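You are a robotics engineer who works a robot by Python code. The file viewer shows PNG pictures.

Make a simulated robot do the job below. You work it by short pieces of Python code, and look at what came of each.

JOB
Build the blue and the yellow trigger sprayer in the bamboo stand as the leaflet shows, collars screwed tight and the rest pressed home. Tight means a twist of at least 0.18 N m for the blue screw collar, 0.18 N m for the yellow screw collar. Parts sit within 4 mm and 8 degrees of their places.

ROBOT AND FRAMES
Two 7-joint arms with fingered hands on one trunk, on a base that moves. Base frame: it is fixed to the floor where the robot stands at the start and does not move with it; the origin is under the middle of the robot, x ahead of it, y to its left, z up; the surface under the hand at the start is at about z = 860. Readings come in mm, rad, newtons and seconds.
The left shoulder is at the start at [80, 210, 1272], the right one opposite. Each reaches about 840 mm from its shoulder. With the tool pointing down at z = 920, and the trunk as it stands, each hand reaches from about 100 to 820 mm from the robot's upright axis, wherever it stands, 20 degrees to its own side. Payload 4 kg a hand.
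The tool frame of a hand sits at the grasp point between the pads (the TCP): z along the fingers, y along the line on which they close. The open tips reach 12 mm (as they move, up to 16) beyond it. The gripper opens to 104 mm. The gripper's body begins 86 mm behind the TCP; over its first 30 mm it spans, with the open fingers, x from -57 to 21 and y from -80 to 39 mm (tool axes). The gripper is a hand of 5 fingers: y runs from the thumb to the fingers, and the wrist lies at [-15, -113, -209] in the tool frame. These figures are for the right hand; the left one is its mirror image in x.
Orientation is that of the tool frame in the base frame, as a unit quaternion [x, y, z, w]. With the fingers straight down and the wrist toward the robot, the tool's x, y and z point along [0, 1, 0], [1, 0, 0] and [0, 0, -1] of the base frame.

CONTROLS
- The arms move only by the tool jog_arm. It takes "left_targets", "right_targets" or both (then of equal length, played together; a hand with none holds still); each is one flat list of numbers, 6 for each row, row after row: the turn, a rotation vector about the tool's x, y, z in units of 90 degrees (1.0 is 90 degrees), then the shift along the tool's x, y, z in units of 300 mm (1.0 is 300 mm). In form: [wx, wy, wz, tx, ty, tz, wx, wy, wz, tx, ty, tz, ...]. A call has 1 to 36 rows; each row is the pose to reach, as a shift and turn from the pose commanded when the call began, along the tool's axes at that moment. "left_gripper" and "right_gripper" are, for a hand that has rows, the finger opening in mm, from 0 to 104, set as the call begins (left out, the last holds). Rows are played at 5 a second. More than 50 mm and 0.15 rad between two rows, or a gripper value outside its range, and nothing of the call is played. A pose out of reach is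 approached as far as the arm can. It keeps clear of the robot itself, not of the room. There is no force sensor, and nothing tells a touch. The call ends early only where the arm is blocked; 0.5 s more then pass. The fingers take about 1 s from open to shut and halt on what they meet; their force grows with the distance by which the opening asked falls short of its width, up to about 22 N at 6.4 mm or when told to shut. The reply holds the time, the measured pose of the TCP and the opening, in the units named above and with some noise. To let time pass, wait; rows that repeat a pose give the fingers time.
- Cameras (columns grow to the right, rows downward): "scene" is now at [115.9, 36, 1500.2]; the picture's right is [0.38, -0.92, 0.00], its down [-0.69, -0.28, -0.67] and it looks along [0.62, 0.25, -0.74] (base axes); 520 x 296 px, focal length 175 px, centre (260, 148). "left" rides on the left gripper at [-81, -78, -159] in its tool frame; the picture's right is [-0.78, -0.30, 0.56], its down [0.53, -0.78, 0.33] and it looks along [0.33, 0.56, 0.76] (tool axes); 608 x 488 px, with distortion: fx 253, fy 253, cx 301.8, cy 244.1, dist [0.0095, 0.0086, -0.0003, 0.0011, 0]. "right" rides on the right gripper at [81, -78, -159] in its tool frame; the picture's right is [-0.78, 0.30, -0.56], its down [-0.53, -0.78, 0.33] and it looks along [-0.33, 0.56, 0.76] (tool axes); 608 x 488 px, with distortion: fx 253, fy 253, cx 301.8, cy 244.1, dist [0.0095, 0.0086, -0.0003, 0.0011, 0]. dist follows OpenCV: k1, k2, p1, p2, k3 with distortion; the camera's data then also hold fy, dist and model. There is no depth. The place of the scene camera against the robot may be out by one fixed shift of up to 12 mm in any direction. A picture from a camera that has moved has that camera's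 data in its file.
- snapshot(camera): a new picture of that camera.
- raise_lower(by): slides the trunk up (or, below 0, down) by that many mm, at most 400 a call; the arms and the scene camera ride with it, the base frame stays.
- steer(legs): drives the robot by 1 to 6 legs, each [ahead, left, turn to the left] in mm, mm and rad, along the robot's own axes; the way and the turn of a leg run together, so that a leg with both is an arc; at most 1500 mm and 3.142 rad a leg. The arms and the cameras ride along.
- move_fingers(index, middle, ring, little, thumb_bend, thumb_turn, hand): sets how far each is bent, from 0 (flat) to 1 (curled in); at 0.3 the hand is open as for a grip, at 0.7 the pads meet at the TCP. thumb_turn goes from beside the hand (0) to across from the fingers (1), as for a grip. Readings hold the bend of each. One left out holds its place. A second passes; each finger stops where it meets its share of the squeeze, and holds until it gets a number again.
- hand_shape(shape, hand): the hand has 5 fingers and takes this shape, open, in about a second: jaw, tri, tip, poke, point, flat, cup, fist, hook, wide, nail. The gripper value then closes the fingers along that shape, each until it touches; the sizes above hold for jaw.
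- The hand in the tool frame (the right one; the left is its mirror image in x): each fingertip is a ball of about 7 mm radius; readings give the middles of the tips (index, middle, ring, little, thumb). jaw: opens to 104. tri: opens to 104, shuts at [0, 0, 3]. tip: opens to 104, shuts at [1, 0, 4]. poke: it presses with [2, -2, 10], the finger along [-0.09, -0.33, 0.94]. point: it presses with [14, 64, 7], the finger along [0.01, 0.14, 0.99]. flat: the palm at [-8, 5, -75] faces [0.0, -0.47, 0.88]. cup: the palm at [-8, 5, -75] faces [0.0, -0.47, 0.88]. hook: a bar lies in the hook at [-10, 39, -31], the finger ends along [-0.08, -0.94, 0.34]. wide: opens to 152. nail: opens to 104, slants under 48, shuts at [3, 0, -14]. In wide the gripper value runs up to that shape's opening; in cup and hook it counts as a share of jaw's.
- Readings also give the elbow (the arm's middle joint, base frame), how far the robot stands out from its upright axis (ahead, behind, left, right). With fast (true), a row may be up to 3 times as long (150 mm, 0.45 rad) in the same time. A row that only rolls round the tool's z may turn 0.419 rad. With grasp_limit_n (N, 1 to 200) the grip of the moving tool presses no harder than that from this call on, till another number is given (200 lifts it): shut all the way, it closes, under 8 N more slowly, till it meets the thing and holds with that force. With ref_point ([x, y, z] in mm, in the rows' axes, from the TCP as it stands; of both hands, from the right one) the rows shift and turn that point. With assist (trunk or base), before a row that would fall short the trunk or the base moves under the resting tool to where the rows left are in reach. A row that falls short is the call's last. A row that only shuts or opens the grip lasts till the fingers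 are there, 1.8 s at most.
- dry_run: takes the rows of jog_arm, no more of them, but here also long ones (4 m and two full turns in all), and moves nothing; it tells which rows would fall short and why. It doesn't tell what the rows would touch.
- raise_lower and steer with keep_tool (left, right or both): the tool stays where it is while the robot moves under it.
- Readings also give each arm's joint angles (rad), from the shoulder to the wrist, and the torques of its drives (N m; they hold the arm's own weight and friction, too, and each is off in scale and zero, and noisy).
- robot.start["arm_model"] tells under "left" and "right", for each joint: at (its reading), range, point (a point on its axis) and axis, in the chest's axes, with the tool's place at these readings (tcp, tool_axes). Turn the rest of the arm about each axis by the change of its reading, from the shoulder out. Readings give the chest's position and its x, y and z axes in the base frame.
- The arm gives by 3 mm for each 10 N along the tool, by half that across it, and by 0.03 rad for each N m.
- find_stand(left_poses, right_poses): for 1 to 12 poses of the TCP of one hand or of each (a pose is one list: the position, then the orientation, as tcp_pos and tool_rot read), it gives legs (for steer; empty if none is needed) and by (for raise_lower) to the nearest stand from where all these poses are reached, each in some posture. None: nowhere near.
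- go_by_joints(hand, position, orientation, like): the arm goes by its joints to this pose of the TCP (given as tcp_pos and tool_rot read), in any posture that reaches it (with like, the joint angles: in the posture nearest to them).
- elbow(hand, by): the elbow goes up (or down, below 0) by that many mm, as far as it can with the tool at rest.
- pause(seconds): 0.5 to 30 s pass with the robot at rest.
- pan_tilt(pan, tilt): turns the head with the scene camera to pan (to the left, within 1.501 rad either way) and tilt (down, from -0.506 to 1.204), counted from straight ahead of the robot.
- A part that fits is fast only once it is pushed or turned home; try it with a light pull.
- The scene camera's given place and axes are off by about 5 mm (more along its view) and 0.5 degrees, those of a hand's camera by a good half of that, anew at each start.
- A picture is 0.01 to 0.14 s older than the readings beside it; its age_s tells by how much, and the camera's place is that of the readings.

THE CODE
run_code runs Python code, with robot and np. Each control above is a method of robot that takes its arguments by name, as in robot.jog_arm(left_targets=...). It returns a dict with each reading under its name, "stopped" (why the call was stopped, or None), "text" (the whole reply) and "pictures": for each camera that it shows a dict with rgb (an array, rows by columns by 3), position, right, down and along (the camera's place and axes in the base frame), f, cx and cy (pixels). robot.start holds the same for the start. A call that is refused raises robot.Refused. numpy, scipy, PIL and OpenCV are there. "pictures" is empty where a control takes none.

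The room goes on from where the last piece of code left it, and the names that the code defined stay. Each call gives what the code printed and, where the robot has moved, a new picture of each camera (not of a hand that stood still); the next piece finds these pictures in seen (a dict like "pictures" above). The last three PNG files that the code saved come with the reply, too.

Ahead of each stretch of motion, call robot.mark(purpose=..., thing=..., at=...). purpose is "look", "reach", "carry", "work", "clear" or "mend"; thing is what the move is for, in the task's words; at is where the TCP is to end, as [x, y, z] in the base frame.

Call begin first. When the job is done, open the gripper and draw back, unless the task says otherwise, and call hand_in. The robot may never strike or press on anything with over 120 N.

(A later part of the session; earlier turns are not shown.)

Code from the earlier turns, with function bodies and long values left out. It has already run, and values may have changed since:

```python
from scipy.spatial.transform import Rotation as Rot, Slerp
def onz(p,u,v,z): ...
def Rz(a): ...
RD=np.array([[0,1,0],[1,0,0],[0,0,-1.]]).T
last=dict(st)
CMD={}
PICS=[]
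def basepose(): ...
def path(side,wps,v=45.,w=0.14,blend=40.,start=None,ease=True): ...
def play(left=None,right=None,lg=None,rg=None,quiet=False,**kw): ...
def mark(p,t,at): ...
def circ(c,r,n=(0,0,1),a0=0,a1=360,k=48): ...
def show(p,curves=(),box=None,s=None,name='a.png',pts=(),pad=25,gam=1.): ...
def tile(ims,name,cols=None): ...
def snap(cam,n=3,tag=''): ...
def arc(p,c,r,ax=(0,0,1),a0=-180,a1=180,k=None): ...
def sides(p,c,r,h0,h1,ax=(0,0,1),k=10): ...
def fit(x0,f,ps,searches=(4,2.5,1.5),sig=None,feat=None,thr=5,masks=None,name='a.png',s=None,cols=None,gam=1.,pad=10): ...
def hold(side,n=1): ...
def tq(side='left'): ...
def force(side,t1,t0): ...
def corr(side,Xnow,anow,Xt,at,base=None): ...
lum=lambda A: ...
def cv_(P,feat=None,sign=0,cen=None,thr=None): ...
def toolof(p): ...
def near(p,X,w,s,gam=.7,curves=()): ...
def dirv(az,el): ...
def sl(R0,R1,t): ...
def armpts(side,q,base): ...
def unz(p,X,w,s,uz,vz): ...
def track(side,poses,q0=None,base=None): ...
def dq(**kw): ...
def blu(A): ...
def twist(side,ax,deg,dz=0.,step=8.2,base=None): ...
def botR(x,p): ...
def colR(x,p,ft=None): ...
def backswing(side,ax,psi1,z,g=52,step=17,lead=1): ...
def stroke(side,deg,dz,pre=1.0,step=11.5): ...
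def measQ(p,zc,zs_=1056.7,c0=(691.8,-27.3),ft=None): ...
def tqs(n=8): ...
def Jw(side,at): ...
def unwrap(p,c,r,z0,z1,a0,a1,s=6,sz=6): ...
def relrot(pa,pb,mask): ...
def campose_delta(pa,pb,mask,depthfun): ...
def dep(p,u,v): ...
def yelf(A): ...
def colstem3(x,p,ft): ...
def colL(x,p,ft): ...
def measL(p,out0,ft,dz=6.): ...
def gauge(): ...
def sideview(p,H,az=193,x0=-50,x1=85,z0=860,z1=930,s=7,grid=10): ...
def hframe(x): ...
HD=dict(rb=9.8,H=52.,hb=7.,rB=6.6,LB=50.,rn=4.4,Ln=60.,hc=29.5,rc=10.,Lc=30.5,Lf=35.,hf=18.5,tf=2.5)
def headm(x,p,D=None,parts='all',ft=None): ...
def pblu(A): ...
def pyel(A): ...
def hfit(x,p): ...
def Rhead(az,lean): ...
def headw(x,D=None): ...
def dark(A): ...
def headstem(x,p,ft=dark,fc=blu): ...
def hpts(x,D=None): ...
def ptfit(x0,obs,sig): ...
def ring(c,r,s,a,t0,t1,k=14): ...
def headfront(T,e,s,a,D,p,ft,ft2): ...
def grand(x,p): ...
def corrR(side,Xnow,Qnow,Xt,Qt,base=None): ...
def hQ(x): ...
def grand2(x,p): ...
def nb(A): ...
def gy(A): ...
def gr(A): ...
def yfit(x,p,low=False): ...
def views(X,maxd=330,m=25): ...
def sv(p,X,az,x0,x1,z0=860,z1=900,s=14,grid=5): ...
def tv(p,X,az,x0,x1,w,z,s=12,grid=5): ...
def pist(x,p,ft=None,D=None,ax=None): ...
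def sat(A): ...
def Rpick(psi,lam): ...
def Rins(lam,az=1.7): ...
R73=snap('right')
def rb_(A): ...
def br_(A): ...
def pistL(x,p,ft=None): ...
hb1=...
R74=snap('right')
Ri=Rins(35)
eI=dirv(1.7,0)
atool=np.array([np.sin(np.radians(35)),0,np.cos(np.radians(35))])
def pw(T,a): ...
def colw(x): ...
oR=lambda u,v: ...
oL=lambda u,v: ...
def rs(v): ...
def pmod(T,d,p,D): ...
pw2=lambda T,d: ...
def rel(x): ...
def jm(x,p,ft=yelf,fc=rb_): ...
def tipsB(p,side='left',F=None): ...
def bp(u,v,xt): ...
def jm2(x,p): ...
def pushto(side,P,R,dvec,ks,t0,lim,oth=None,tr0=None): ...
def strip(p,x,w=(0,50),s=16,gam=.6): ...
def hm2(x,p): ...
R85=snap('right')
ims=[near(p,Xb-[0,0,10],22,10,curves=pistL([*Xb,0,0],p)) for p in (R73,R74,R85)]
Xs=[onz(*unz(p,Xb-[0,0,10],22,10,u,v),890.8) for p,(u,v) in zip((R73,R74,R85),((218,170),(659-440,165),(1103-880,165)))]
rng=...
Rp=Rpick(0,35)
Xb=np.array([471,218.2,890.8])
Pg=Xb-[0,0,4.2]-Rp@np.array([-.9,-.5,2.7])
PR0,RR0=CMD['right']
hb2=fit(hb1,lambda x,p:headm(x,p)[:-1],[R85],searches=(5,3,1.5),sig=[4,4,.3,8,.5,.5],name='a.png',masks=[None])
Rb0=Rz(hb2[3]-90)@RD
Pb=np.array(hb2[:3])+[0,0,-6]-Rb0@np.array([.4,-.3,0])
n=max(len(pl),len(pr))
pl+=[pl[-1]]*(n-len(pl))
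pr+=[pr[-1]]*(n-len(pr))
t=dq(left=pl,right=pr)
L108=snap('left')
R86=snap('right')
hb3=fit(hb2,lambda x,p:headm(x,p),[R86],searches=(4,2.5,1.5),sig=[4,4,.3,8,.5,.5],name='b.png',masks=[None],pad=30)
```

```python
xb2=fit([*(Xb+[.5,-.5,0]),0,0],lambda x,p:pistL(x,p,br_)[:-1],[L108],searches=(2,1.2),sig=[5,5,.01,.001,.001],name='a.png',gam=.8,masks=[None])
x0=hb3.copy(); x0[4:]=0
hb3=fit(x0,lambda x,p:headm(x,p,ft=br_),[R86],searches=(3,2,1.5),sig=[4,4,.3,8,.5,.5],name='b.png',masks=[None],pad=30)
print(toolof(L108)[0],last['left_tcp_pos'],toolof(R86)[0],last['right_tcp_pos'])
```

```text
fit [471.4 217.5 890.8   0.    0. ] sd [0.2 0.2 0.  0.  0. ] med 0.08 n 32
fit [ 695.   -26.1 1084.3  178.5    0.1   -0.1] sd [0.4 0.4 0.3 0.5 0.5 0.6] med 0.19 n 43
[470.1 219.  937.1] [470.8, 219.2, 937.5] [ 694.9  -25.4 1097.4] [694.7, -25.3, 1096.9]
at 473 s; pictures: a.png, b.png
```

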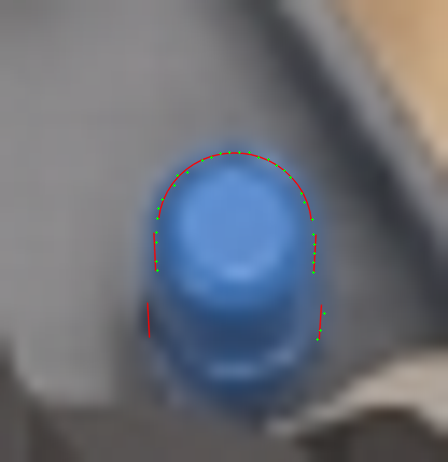

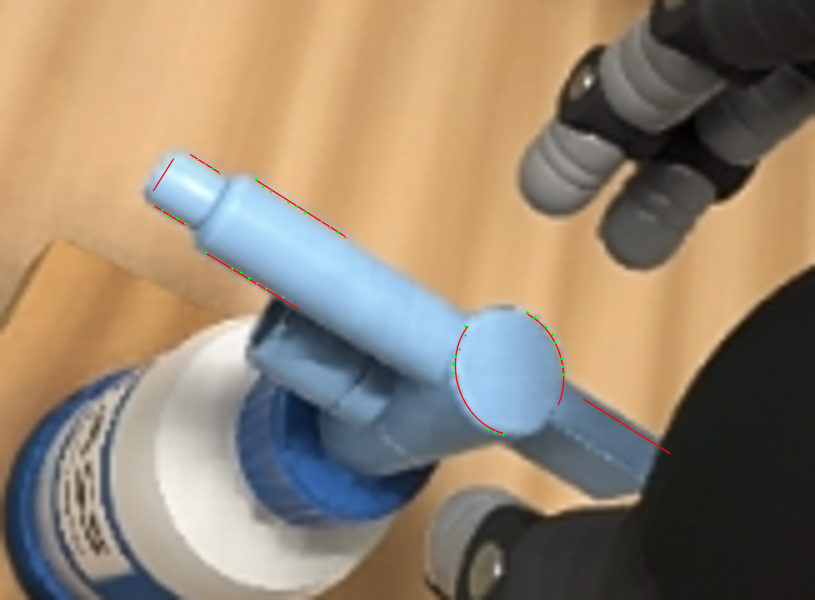

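```python
Tp=np.array(xb2[:3]); Pg=Tp-[0,0,4.0]-Rp@np.array([-.6,-.5,3.0])+[.4,.4,0]
Rb0=Rz(hb3[3]-90)@RD; Pb=np.array([694.4,-26.3,1084.3])+[0,0,-6]-Rb0@np.array([.4,-.3,0])
r=play(left=path('left',[(Pg+[0,0,12],Rp,20),(Pg,Rp,7)],blend=10),right=path('right',[(Pb,Rb0)],v=7),lg=24)
L109=snap('left')
xb3=fit(xb2,lambda x,p:pistL(x,p,br_)[4:5],[L109],searches=(2,1.2),sig=[5,5,.01,.001,.001],name='a.png',gam=.8,masks=[None],pad=25)
F=tipsB(L109); print(F[[0,4]],F[[0,4]].mean(0)-xb3[:3])
```

```text
left at [471.3 221.  888.7] err [-1.   0.9 -0.2] [-0.1  0.1 -0.3] open 23.0
right at [ 695.8  -26.3 1077.3] err [ 1.  -0.3 -1. ] [-0.1  0.  -0. ] open 44.0
fit [471.5 219.6 890.8   0.    0. ] sd [0.4 0.3 0.  0.  0. ] med 0.11 n 10
[[489.3 217.9 886.4]
 [451.7 219.3 886.3]] [-1.  -1.  -4.5]
at 475 s; pictures: scene, right, left, a.png
```

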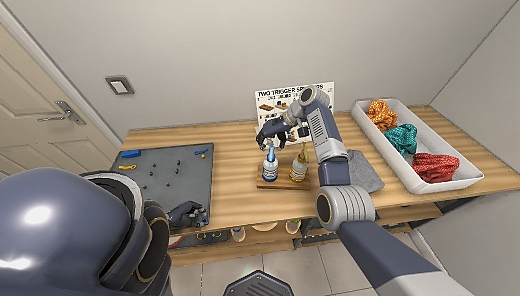

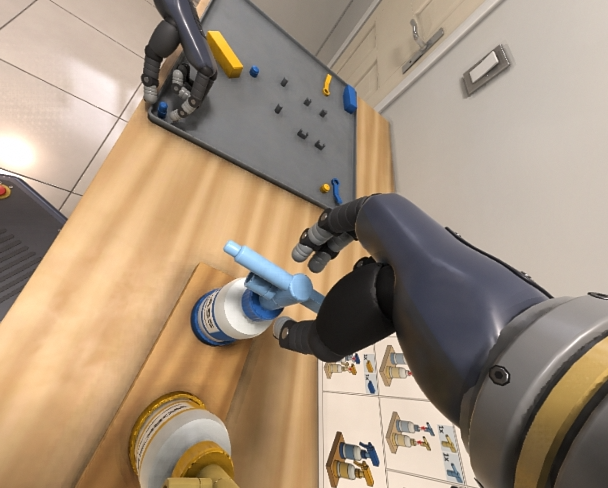

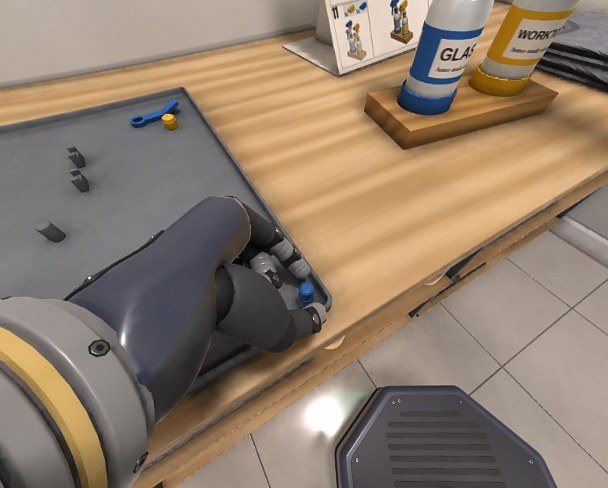

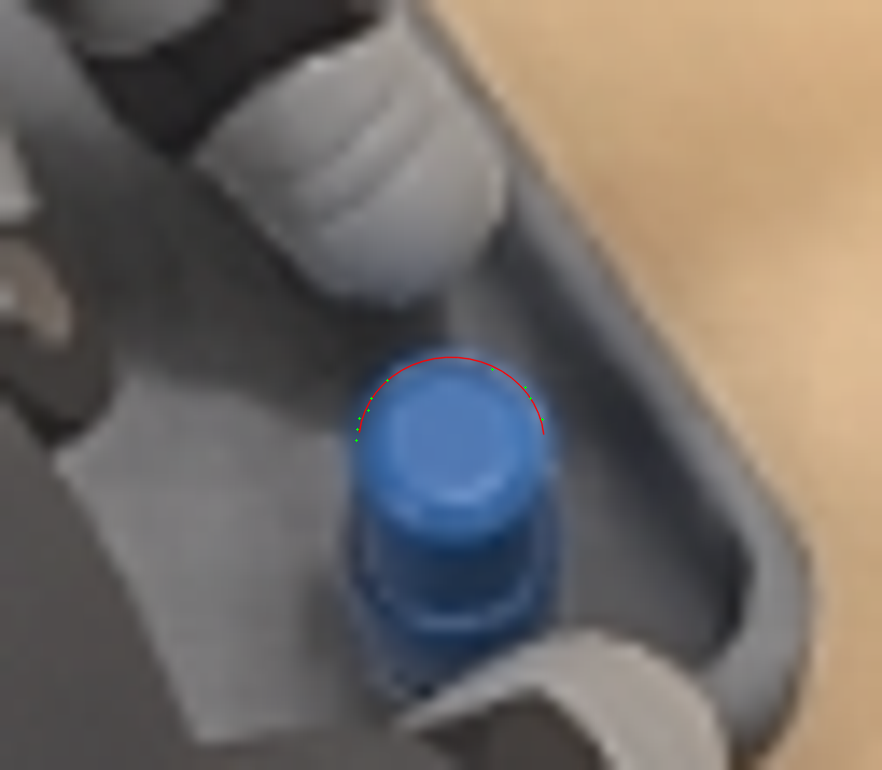

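```python
Pg=CMD['left'][0]+[.7,.2,0]
r=play(left=[(Pg,Rp)],lg=0,grasp_limit_n=6); print(last['left_fingertips'])
L110=snap('left')
mark('carry','blue piston',(626,-28,1058))
Hb=np.array([694.5,-26,1084.5,181.7,0,0]); M=hpts(Hb)['mouth']
Ttool=np.array([-2.8,-1.2,.6])
Pt=M-eI*(14+25.5)-Ri@Ttool
pl=path('left',[(Pg+[0,0,22],Rp,11),((490,185,985),sl(Rp,Ri,.25),35),((560,30,1055),sl(Rp,Ri,.9)),(Pt-eI*30,Ri,35),(Pt,Ri,18)],v=42,w=.13)
Pb2=Pb+[-.5,0,.5]
pr=[(Pb2,Rb0)]*9
pr+=path('right',[(Pb2,Rz(90)@RD)],w=.015,start=pr[-1])
n=max(len(pl),len(pr)); pr+= [pr[-1]]*(n-len(pr))
t=dq(left=pl,right=pr); print(n,t)
assert t=='every row is in reach'
r=play(left=pl,right=pr,rg=0)
print(last['left_fingertips'],last['right_fingertips'])
L111=snap('left'); R87=snap('right')
P,R=toolof(L111); Tn=P+R@Ttool
tile([near(L111,Tn+eI*20,45,8,curves=pw2(Tn,R@atool)+headw(Hb)),near(R87,Tn+eI*35,55,7,curves=pw2(Tn,R@atool)+headw(Hb))],'a.png')
```

```text
left at [473.7 220.5 888.8] err [ 0.7  0.2 -0.1] [-0.1 -0.  -0.2] open 7.7
[[-0.7, 8.2, 3.9], [9.0, -4.0, -52.9], [25.1, -7.0, -60.7], [36.1, -7.8, -66.2], [-0.2, -12.9, 2.6]]
22 every row is in reach
left at [ 625.1  -29.2 1061.4] err [0.2 0.1 2.4] [-0.1 -0.3  0. ] open 7.2
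right at [ 693.1  -27.1 1078.2] err [-1.2 -1.1 -0.6] [-0.1  0.  -0.1] open 14.3
[[-1.3, 9.3, 4.2], [7.4, -2.8, -58.5], [25.0, -4.6, -65.6], [37.1, -5.6, -69.6], [-1.1, -12.2, 1.5]] [[8.0, 12.6, 3.4], [-8.6, 11.1, 3.5], [-25.3, -4.3, -65.8], [-37.0, -6.4, -70.7], [0.3, -15.5, 2.0]]
at 481 s; pictures: scene, right, left, a.png
```

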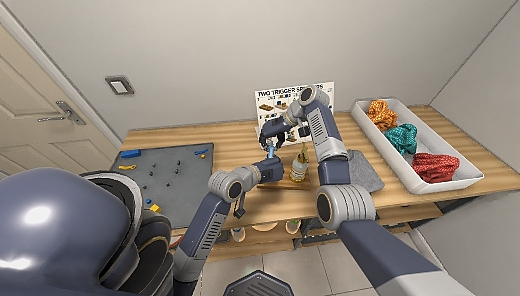

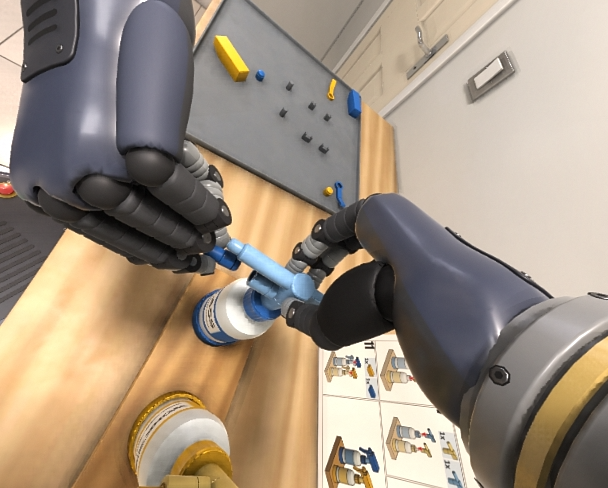

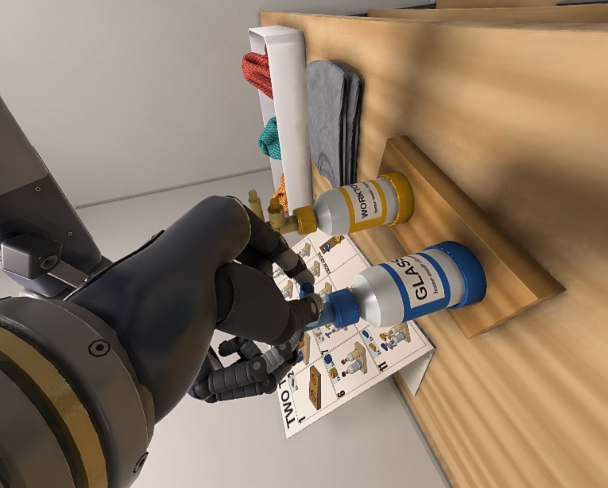

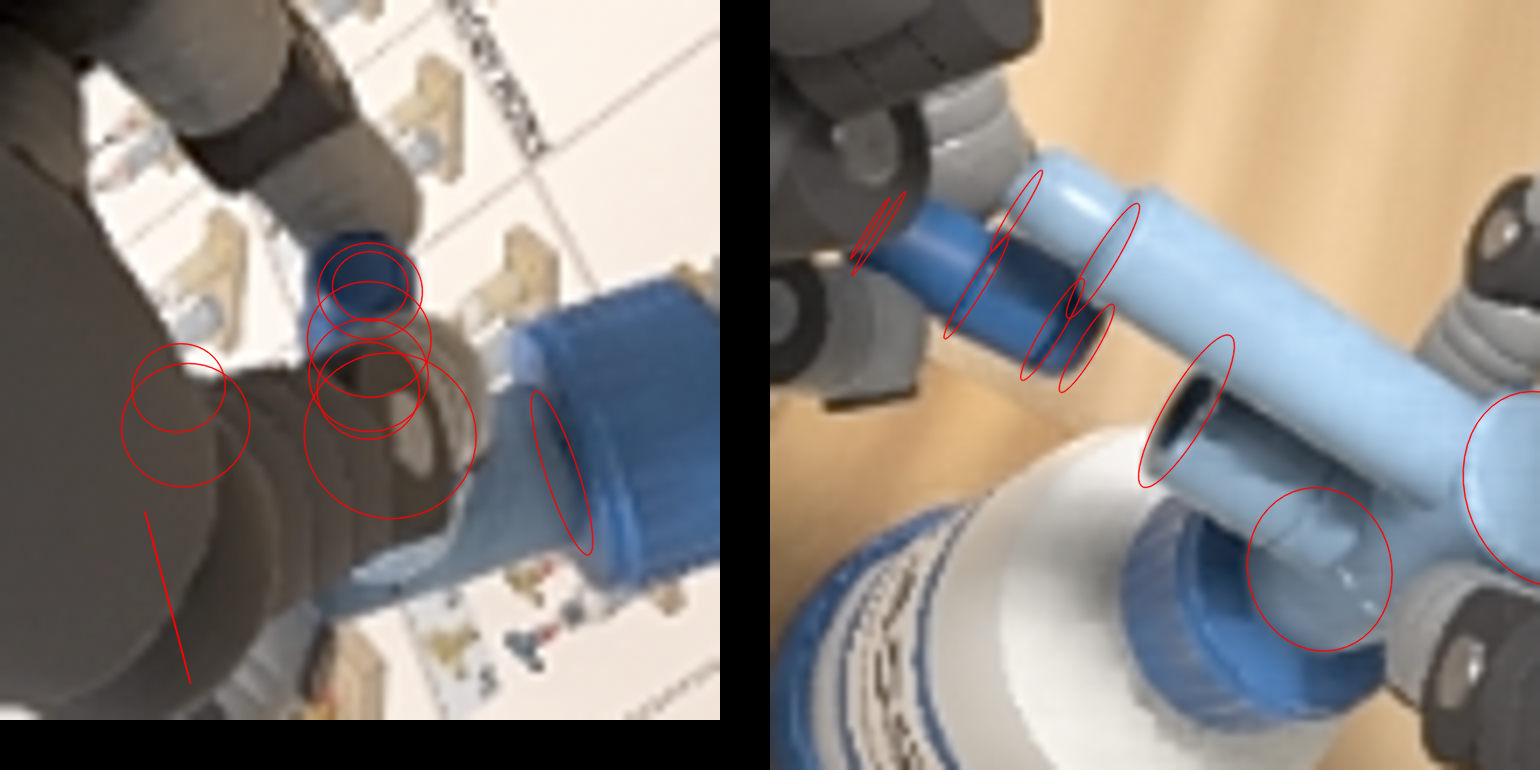

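```python
def jmb(x,p,both=True):
    o_=np.array(x[12:15]) if p['cam']=='right' else np.zeros(3); D=HD
    xh=np.r_[x[:3]+o_,x[3:6]]; T,e,s,a=hframe(xh); C=T-a*D['hc']; Ct=T-a*x[6]; Mo=C+e*D['Lc']
    S=np.array(x[7:10])+o_; d=dirv(x[10],x[11]); m=S+d*16; r2=x[15]
    if p['cam']=='right':
        o=headm(xh,p,ft=br_)[:-1]
        o+=[cv_(circ(Mo,6.5,e,k=40),lum,1,Mo)]
        sd=sides(p,C,D['rc'],24,30,e,k=6); k=0 if (sd[0][0]-C)@a<(sd[1][0]-C)@a else 1
        o+=[cv_(sd[k],lum,1,C+e*27)]
        sd=sides(p,S,r2,13.5,23,d,k=10); k=0 if (sd[0][0]-S)@a<(sd[1][0]-S)@a else 1
        o+=[cv_(sd[k],lum,1,m)]+([cv_(sd[1-k],lum,1,m)] if both else [])
        o+=[cv_(arc(p,S+d*25.2,r2-.8,d,a0=-60,a1=60),lum,1,m),cv_(arc(p,S+d*(x[16]+.5),r2,d,a0=-65,a1=65),lum,1,m),cv_(arc(p,S+d*(x[16]-.5),r2,d,a0=-65,a1=65),lum,-1,m)]
    else:
        o=[cv_(arc(p,S+d*1.0,x[17],d,a0=100,a1=275),lum,1,m)]
        o+=[cv_(q,lum,1,m) for q in sides(p,S,x[18],3,10,d,k=6)]
        o+=[cv_(q,br_,-1,Ct-a*10) for q in sides(p,Ct,17.5,-18,-5,a,k=10)]+[cv_(arc(p,Ct-a*21.3,17.3,a,a0=-70,a1=70),br_,-1,Ct-a*10)]
        sd=sides(p,T,D['rb'],-49,-30,a,k=12); k=0 if (sd[0][0]-T)@s<0 else 1
        o+=[cv_(sd[k],lum,1,T-a*40)]
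    return o
x0=np.r_[Hb,51.5,Tn+[0,-.5,1],2,0,0,0,1,6.15,20.8,5.1,5.4]
sg=[3,3,1,3,1.,1.,.3,3,3,3,6,6,1.5,1.5,1.5,.1,.3,.3,.3]
k1=fit(x0,jmb,[L111,R87],searches=(3,2,1.5),sig=sg,name='a.png',masks=[None,None],gam=.8)
rel(k1);
```

```text
fit [ 693.4  -27.2 1084.8  179.     0.1    0.2   51.5  623.5  -29.5 1059.6    7.2   -2.1    0.    -0.7    2.1    5.9   20.8    5.5    5.4] sd [1.2 0.6 0.5 1.1 0.6 0.5 0.3 1.2 0.6 0.3 2.7 4.1 1.2 0.9 1.3 0.2 0.2 0.3 0.2] med 0.12 n 189
end rel mouth (in,left,up) [-13.4   0.2   2. ] top [-38.6  -3.4   3. ] tilt deg (left,up) [ 8.1 -2.2]
at 481 s; pictures: a.png
```

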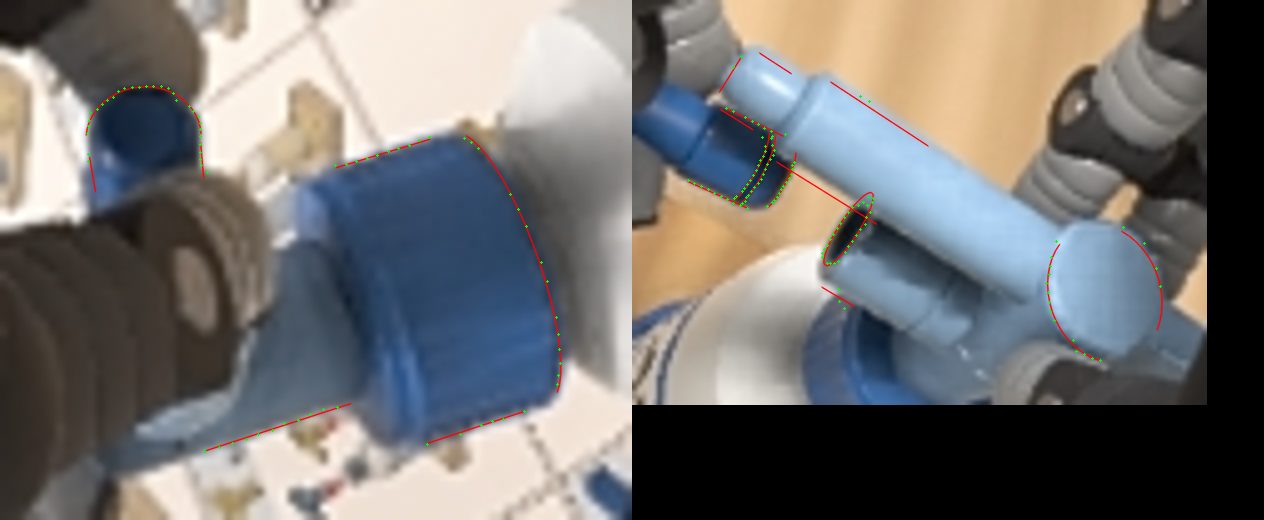

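```python
def headR(xh,p,ft,nose=True,l0=22,l1=48,top=True):
    D=HD; T,e,s,a=hframe(xh); B=T-a*D['hb']
    o=[cv_(q,ft,-1,B+e*35) for q in sides(p,B,D['rB'],l0,l1,e,k=16)]
    if nose: o+=[cv_(q,ft,-1,B+e*55) for q in sides(p,B,D['rn'],D['LB']+2.5,D['Ln']-1.5,e,k=5)]+[cv_(arc(p,B+e*(D['Ln']-.2),D['rn']-.6,e,a0=110,a1=250,k=6),ft,-1,B+e*55)]
    if top: o+=[cv_(arc(p,T,D['rb']-.3,a,a0=150,a1=235),ft,-1,T),cv_(arc(p,T,D['rb']-.3,a,a0=-10,a1=70),lum,-1,T)]
    return o
def jmb(x,p,both=False):
    o_=np.array(x[12:15]) if p['cam']=='right' else np.zeros(3); D=HD
    xh=np.r_[x[:3]+o_,x[3:6]]; T,e,s,a=hframe(xh); C=T-a*D['hc']; Ct=T-a*x[6]; Mo=C+e*D['Lc']
    S=np.array(x[7:10])+o_; d=dirv(x[10],x[11]); m=S+d*16; r2=x[15]
    if p['cam']=='right':
        o=headR(xh,p,br_)
        o+=[cv_(circ(Mo,6.5,e,k=40),lum,1,Mo)]
        sd=sides(p,C,D['rc'],24,30,e,k=6); k=0 if (sd[0][0]-C)@a<(sd[1][0]-C)@a else 1
        o+=[cv_(sd[k],br_,-1,C+e*27)]
        sd=sides(p,S,r2,13.5,23,d,k=10); k=0 if (sd[0][0]-S)@a<(sd[1][0]-S)@a else 1
        o+=[cv_(sd[k],lum,1,m)]+([cv_(sd[1-k],lum,1,m)] if both else [])
        sd=sides(p,S,5.3,7,11.5,d,k=5); o+=[cv_(sd[k],br_,-1,m),cv_(sd[1-k],br_,-1,m)]
        o+=[cv_(arc(p,S+d*25.2,r2-.8,d,a0=-60,a1=60),lum,1,m),cv_(arc(p,S+d*(x[16]+.5),r2,d,a0=-65,a1=65),lum,1,m),cv_(arc(p,S+d*(x[16]-.5),r2,d,a0=-65,a1=65),lum,-1,m)]
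    else:
        o=[cv_(arc(p,S+d*1.0,x[17],d,a0=100,a1=275),lum,1,m)]
        o+=[cv_(q,lum,1,m) for q in sides(p,S,x[18],3,10,d,k=6)]
        o+=[cv_(q,br_,-1,Ct-a*10) for q in sides(p,Ct,17.5,-18,-5,a,k=10)]+[cv_(arc(p,Ct-a*21.3,17.3,a,a0=-70,a1=70),br_,-1,Ct-a*10)]
        sd=sides(p,T,D['rb'],-49,-30,a,k=12); k=0 if (sd[0][0]-T)@s<0 else 1
        o+=[cv_(sd[k],lum,1,T-a*40)]
    return o
x0=k1.copy(); x0[10:12]=[3,0]; x0[15]=6.15; x0[12:15]*=.6
k1=fit(x0,jmb,[L111,R87],searches=(3,2,1.5),sig=sg,name='a.png',masks=[None,None],gam=.8,s=9,cols=1)
rel(k1);
```

```text
fit [ 693.3  -27.1 1084.8  178.2    0.2    0.3   51.5  623.2  -29.4 1059.5    6.1   -1.1    0.3   -0.2    1.8    6.1   20.9    5.5    5.4] sd [1.1 0.5 0.5 0.5 0.6 0.5 0.3 1.1 0.5 0.3 2.1 3.6 1.1 0.7 1.  0.1 0.2 0.2 0.2] med 0.1 n 184
end rel mouth (in,left,up) [-13.5  -0.8   2.5] top [-38.7  -4.3   3.1] tilt deg (left,up) [ 7.8 -1.2]
at 481 s; pictures: a.png
```

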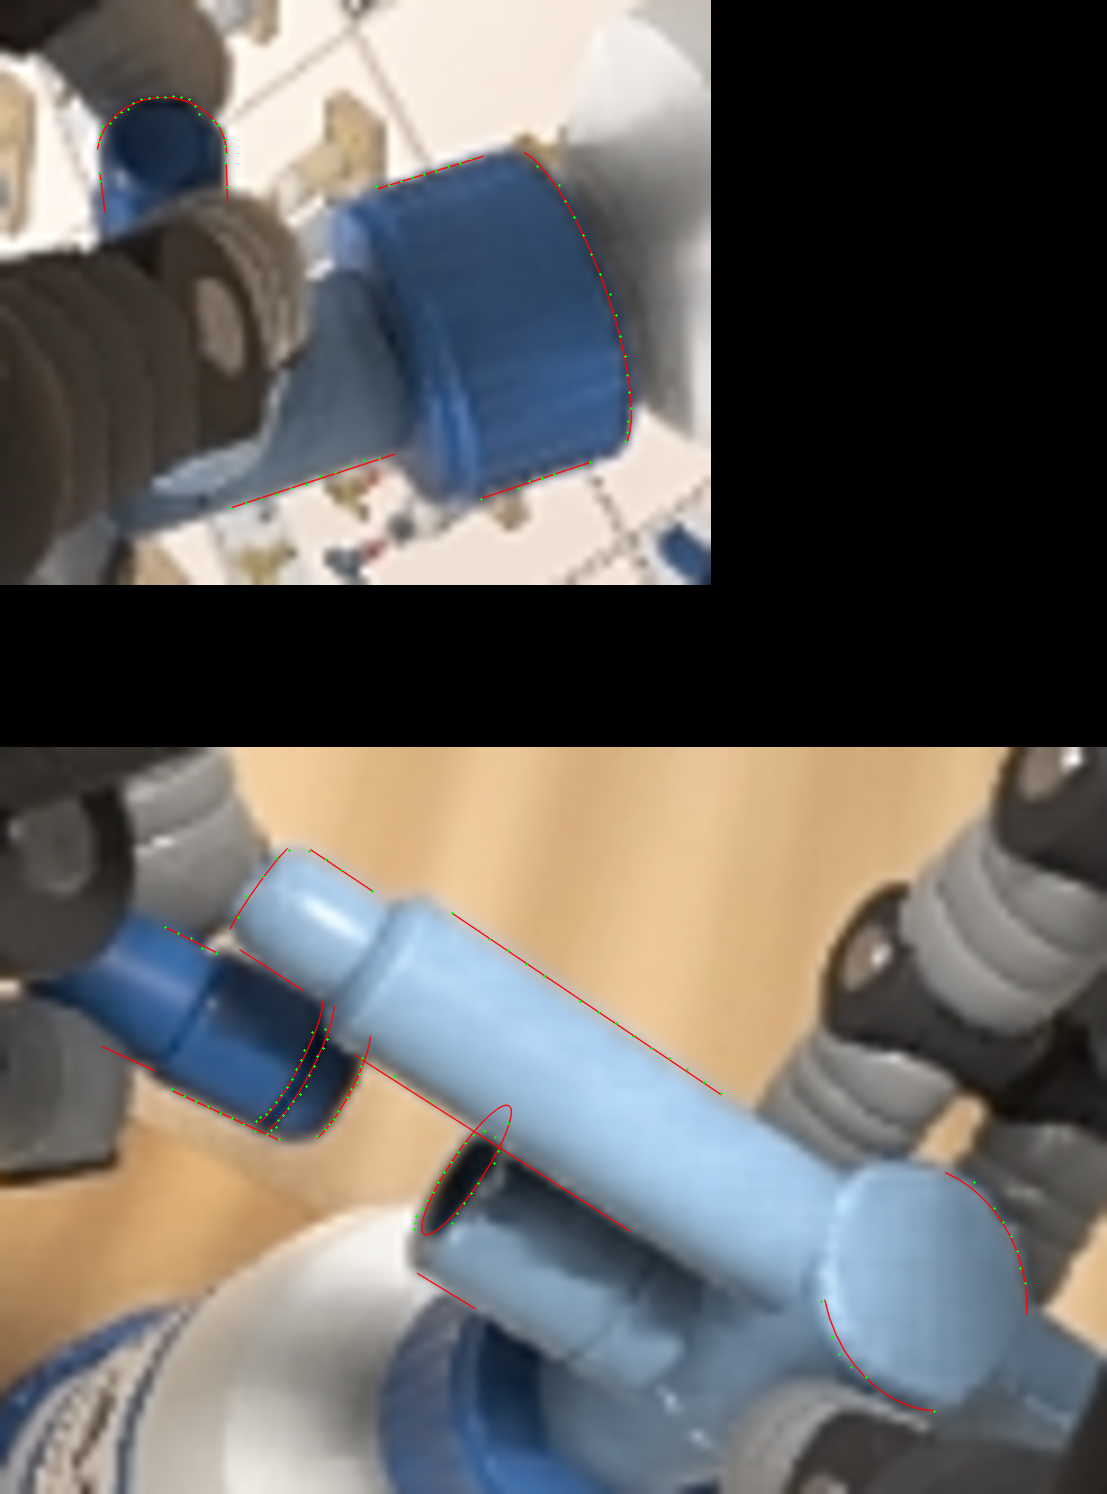

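```python
Mo,ein,E,d=rel(k1)
hn=k1[:6].copy(); hn[3]+=3.3; Mn=hpts(hn)['mouth']; en=-hframe(hn)[1]
PR0,RR0=CMD['right']; Pr1,Rr1=corrR('right',k1[:3],np.eye(3),k1[:3],Rz(3.3))
tg=en+d*.15; tg/=np.linalg.norm(tg)
P1,R1=corr('left',E,d,Mn-en*3.5+[0,0,.2],tg); print(P1-CMD['left'][0])
pl=path('left',[(P1,R1)],v=5,w=.03,ease=False); pr=path('right',[(Pr1,Rr1)],w=.03,ease=False)
r=play(left=pl,right=pr); print(last['left_fingertips'])
L112=snap('left'); R88=snap('right')
x0=k1.copy(); x0[:6]=hn; x0[7:10]=Mn-en*29; x0[10:12]=[2.2,0]
def jmb2(x,p):
    o=jmb(x,p)
    if p['cam']=='right': o=o[:2]+o[5:10]+o[12:]
    return o
sg2=list(sg); sg2[10:12]=[2,2]; sg2[15:]=[.02,.1,.05,.05]; sg2[12:15]=[1,1,1]
k2=fit(x0,jmb2,[L112,R88],searches=(3,2,1.5),sig=sg2,name='a.png',masks=[None,None],gam=.8,s=9,cols=1,thr=4)
rel(k2);
```

```text
end rel mouth (in,left,up) [-13.5  -0.8   2.5] top [-38.7  -4.3   3.1] tilt deg (left,up) [ 7.8 -1.2]
[ 9.9  0.1 -2.8]
left at [ 635.3  -28.6 1056.3] err [0.5 0.5 0. ] [ 0.  -0.2 -0.1] open 7.2
right at [ 693.1  -25.9 1079.9] err [-1.1  0.1  1.1] [-0.2  0.1  0. ] open 14.4
[[-1.3, 9.3, 4.2], [7.4, -2.8, -58.5], [25.0, -4.6, -65.6], [37.1, -5.6, -69.6], [-1.1, -12.2, 1.5]]
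fit [ 693.   -25.7 1084.6  181.1    0.1    0.4   51.5  633.1  -27.9 1054.8    1.9   -0.2    0.2   -0.3    1.6    6.1   20.9    5.5    5.4] sd [0.9 0.5 0.4 0.7 0.8 0.5 0.3 0.8 0.5 0.2 1.5 1.7 0.8 0.7 0.9 0.  0.1 0.  0.1] med 0.14 n 174
end rel mouth (in,left,up) [-3.2 -0.5 -1.6] top [-28.7  -0.9  -1.5] tilt deg (left,up) [ 0.9 -0.3]
at 482 s; pictures: scene, right, left, a.png
```

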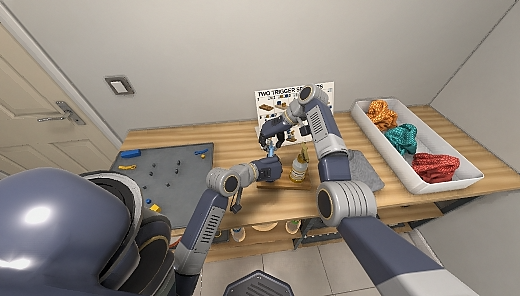

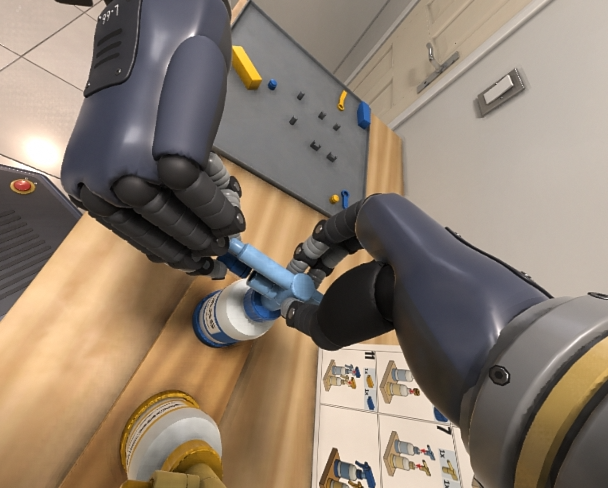

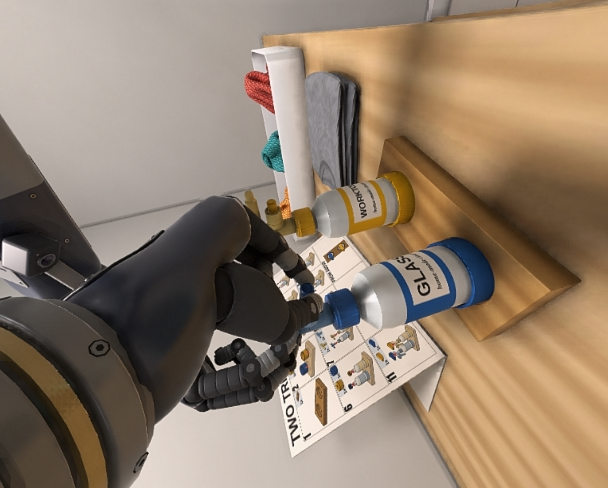

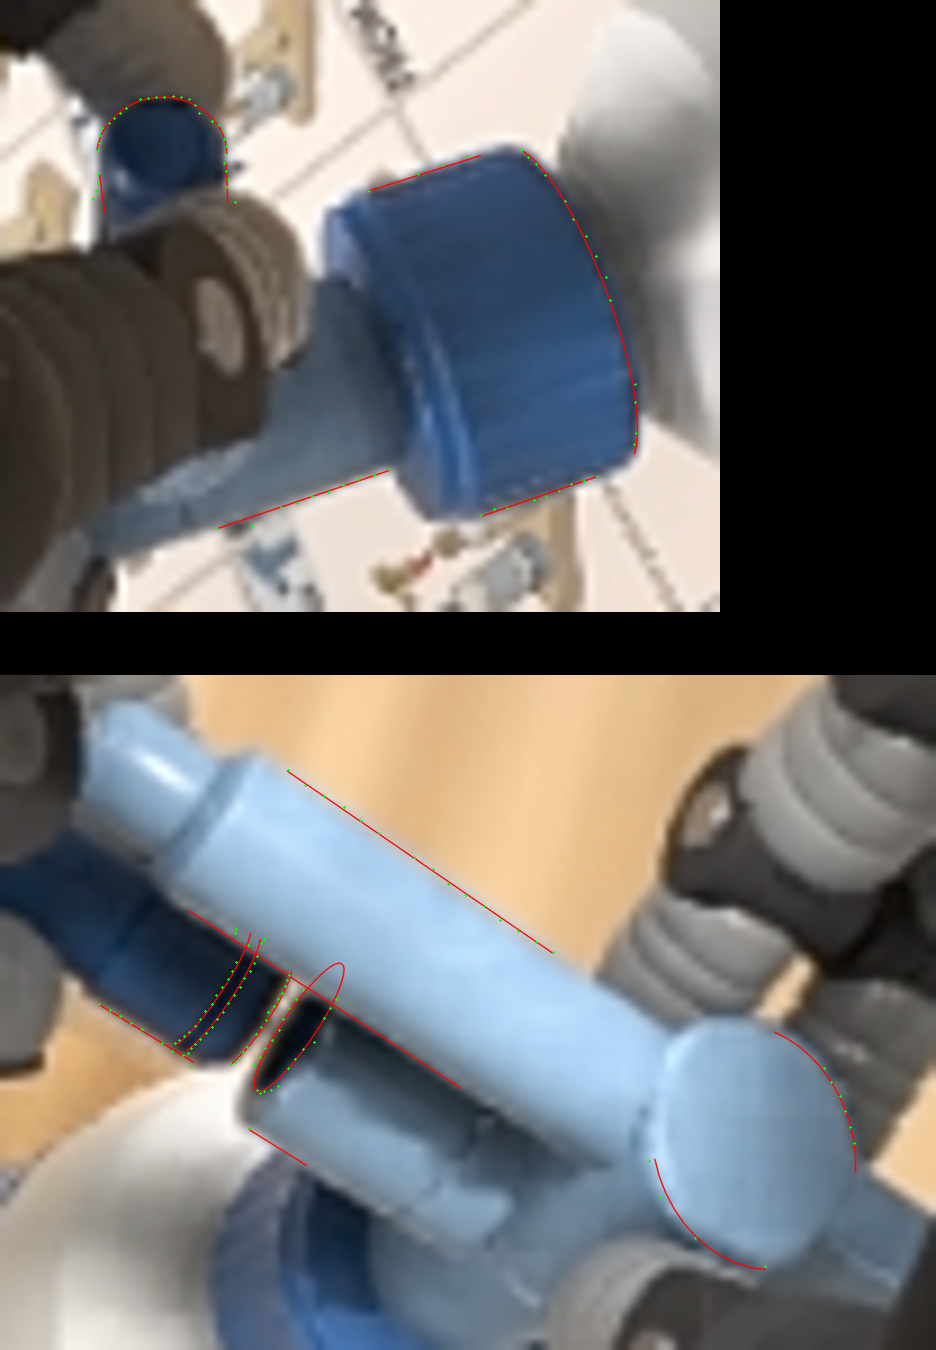

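```python
Mo,ein,E,d=rel(k2); lf=np.cross([0,0,1],ein)
P0,R0=CMD['left']; t0=tq('left'); tr0=tq('right')
mark('work','blue piston',P0+ein*15.5)
Pa=P0+[0,0,1.4]+lf*.5
r=play(left=[(Pa+ein*k,R0) for k in (.5,2,4,6.5,9,11.5,14,15.5)])
print(last['left_fingertips'],'F',force('left',tq('left'),t0),force('right',tq('right'),tr0))
L113=snap('left'); R89=snap('right')
tile([near(L113,Mo-ein*8,36,10),near(R89,Mo-ein*8,36,10,gam=.55)],'b.png')
```

```text
end rel mouth (in,left,up) [-3.2 -0.5 -1.6] top [-28.7  -0.9  -1.5] tilt deg (left,up) [ 0.9 -0.3]
left at [ 650.2  -29.3 1057.6] err [-0.1 -1.  -0.1] [-0.  -0.2  0. ] open 7.3
[[-1.3, 9.3, 4.2], [7.4, -2.8, -58.5], [25.0, -4.6, -65.6], [37.1, -5.6, -69.6], [-1.1, -12.2, 1.5]] F [ 2.6 -1.2 -1. ] [ 0.2  0.3 -0.1]
at 484 s; pictures: scene, left, b.png
```

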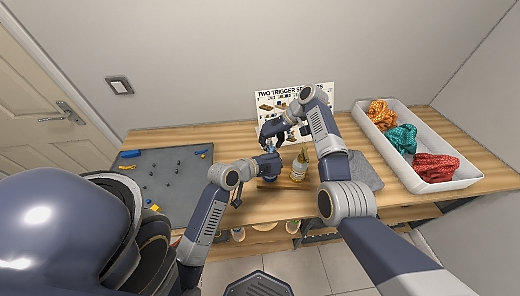

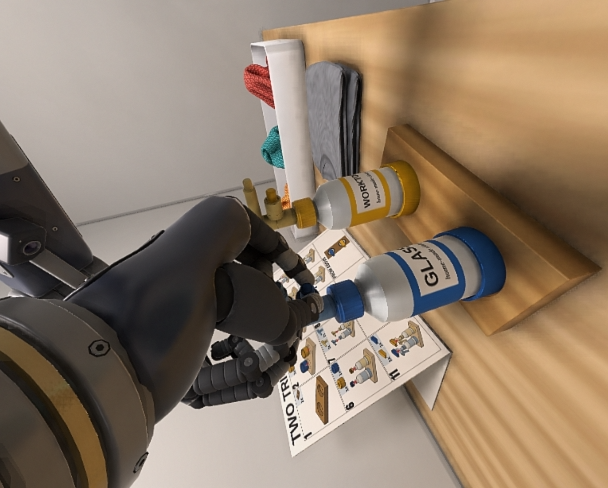

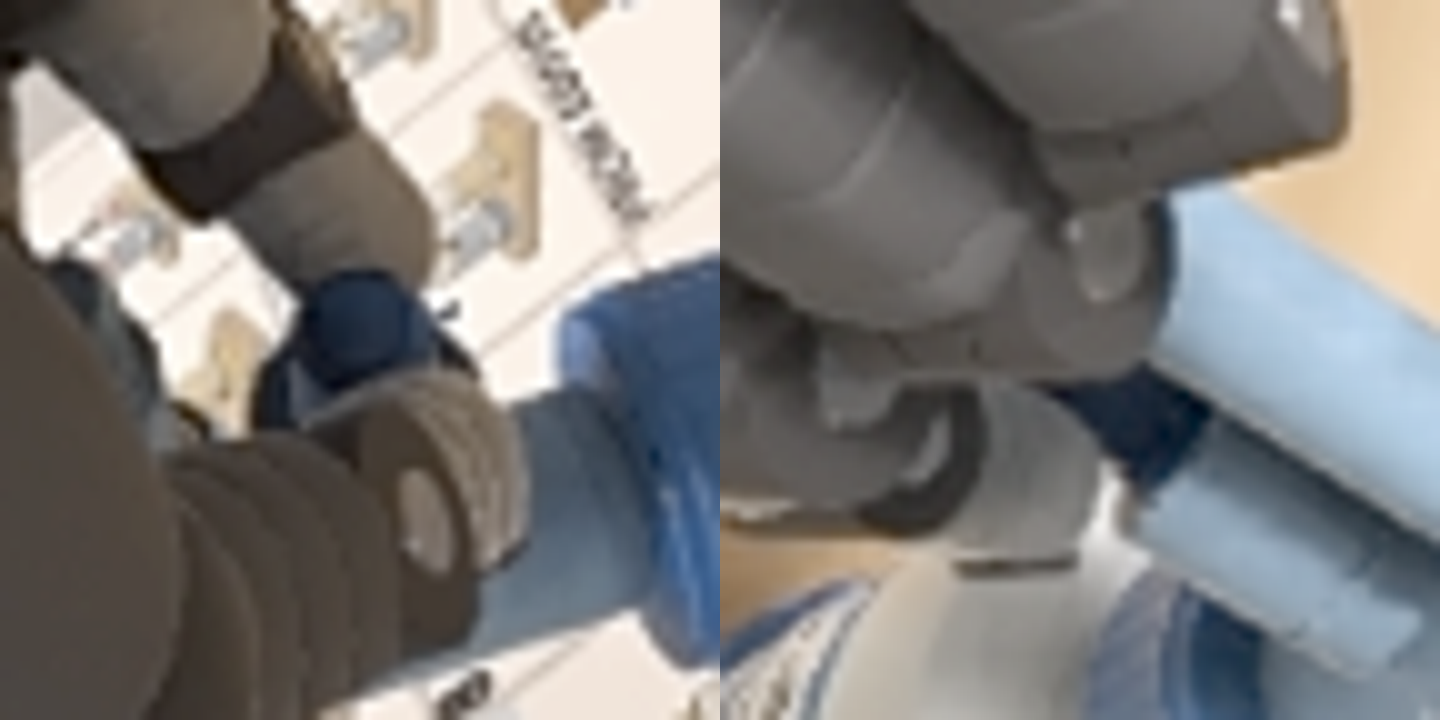

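```python
P0,R0=CMD['left']
r=play(left=[(P0+ein*1.6,R0)],quiet=True)
Pq=P0+ein*1.6
r=play(left=[(Pq,R0)]+[(Pq-ein*k,R0) for k in (4,10,15,16.5)],lg=16)
L114=snap('left'); R90=snap('right')
def hm3(x,p,ft=br_):
    o_=np.array(x[6:9]) if p['cam']=='right' else np.zeros(3); D=HD
    xh=np.r_[x[:3]+o_,x[3:6]]; T,e,s,a=hframe(xh); Ct=T-a*51.5
    if p['cam']=='right': return headR(xh,p,ft,nose=False,l1=42)
    return [cv_(q,ft,-1,Ct-a*10) for q in sides(p,Ct,17.5,-18,-5,a,k=10)]+[cv_(arc(p,Ct-a*21.3,17.3,a,a0=-70,a1=70),ft,-1,Ct-a*10)]
h7=fit(np.r_[k2[:6],k2[12:15]],hm3,[L114,R90],searches=(4,2,1.5),sig=[3,3,1,4,1,1,1,1,1],name=None,masks=[None,None],thr=4)
T,e,s,a=hframe(h7[:6]); Mo=hpts(h7[:6])['mouth']; Q=np.c_[-e,-s,a]
F=tipsB(L114); print((F[[0,4]]-Mo)@Q)
tile([strip(R90,np.r_[h7[:3]+h7[6:9],h7[3:6]],(15,55)),near(L114,Mo-ein*8,30,10)],'a.png',2)
```

```text
left at [ 635.3  -30.2 1057.9] err [-0.1 -1.6  0.2] [-0.  -0.2  0. ] open 15.8
fit [ 692.1  -26.6 1084.6  180.7    0.4    0.4    0.3    0.7    1.8] sd [1.2 1.  0.5 1.  1.3 0.8 0.9 1.5 1.2] med 0.19 n 56
[[-22.4 -17.2  -1. ]
 [-21.5  13.3   0.6]]
at 487 s; pictures: scene, left, a.png
```

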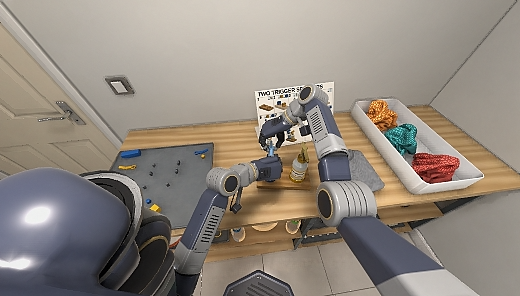

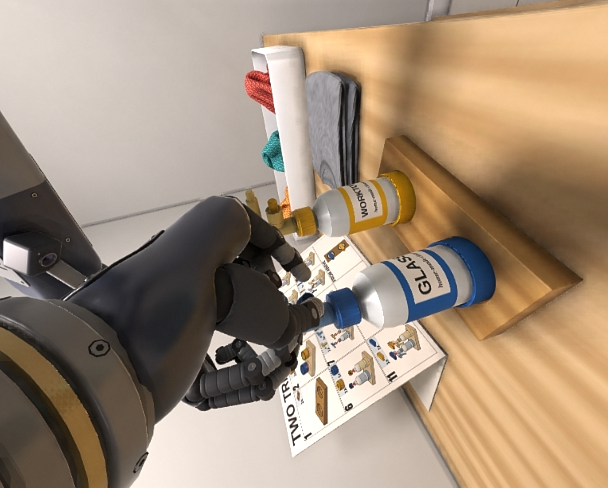

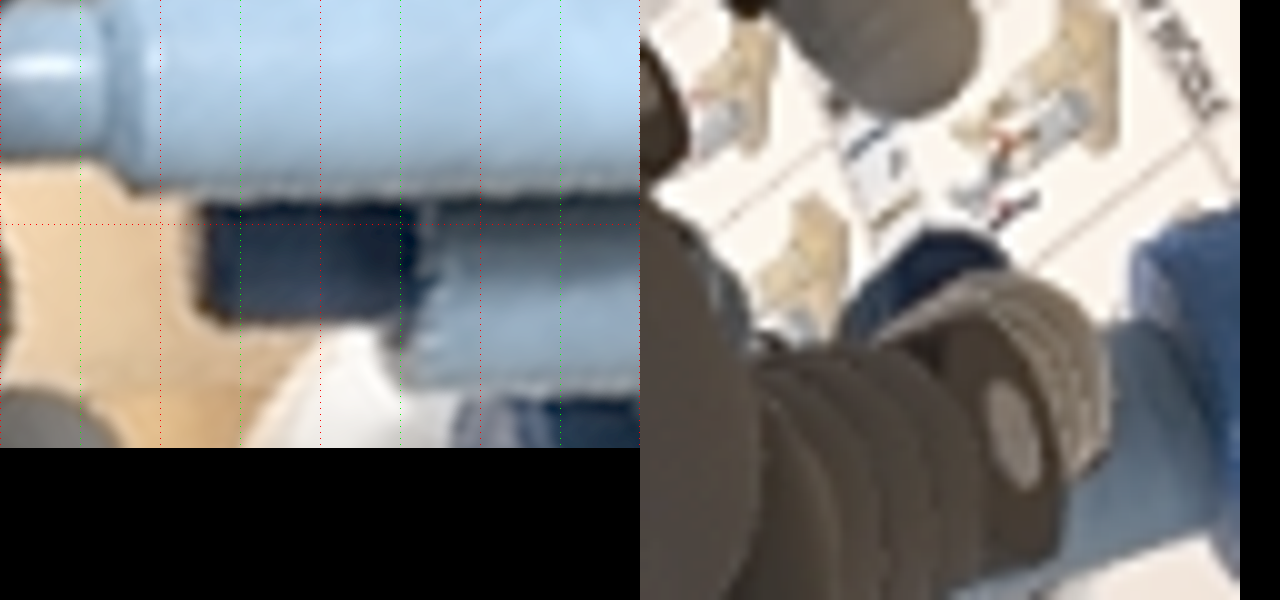

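```python
P0,R0=CMD['left']; ein=-e; lf=-s
Ps=P0+lf*2.2
r=play(left=[(Ps,R0)]*5,lg=0,grasp_limit_n=200); print(last['left_fingertips'])
t0=tq('left'); tr0=tq('right'); PR0,RR0=CMD['right']
r=play(left=[(Ps+ein*k+lf*k*.07,R0) for k in (2.5,5,7.5,10,12)],right=[(PR0-ein*k,RR0) for k in (0,0,.5,1.3,2)])
print(force('left',tq('left'),t0),force('right',tq('right'),tr0),last['left_fingertips'][0],last['left_fingertips'][4],last['right_fingertips'])
L115=snap('left'); R91=snap('right')
tile([near(L115,Mo-ein*8,36,10),near(R91,Mo-ein*8,36,10,gam=.55)],'b.png')
```

```text
left at [ 635.8  -28.1 1058.4] err [ 0.5 -1.7  0.8] [-0.  -0.2  0. ] open 0.1
[[-1.5, 3.3, 4.1], [8.8, -3.5, -49.5], [25.0, -5.9, -57.0], [35.7, -7.9, -62.8], [0.7, -6.1, 2.1]]
left at [ 644.1  -27.5 1057.7] err [-3.2 -2.1 -0. ] [-0.   0.2 -0.2] open 0.1
right at [ 693.6  -25.9 1079.1] err [1.4 0.1 0.3] [-0.1 -0.2 -0.2] open 12.2
[7.3 2.1 1.1] [-5.9  0.3 -1.2] [-2.1, -0.2, 3.2] [5.8, -5.0, 2.0] [[9.9, 10.8, 3.5], [-8.9, 12.5, 4.1], [-25.3, -4.3, -65.8], [-37.0, -6.4, -70.7], [-3.2, -14.8, 1.5]]
at 490 s; pictures: scene, left, b.png
```

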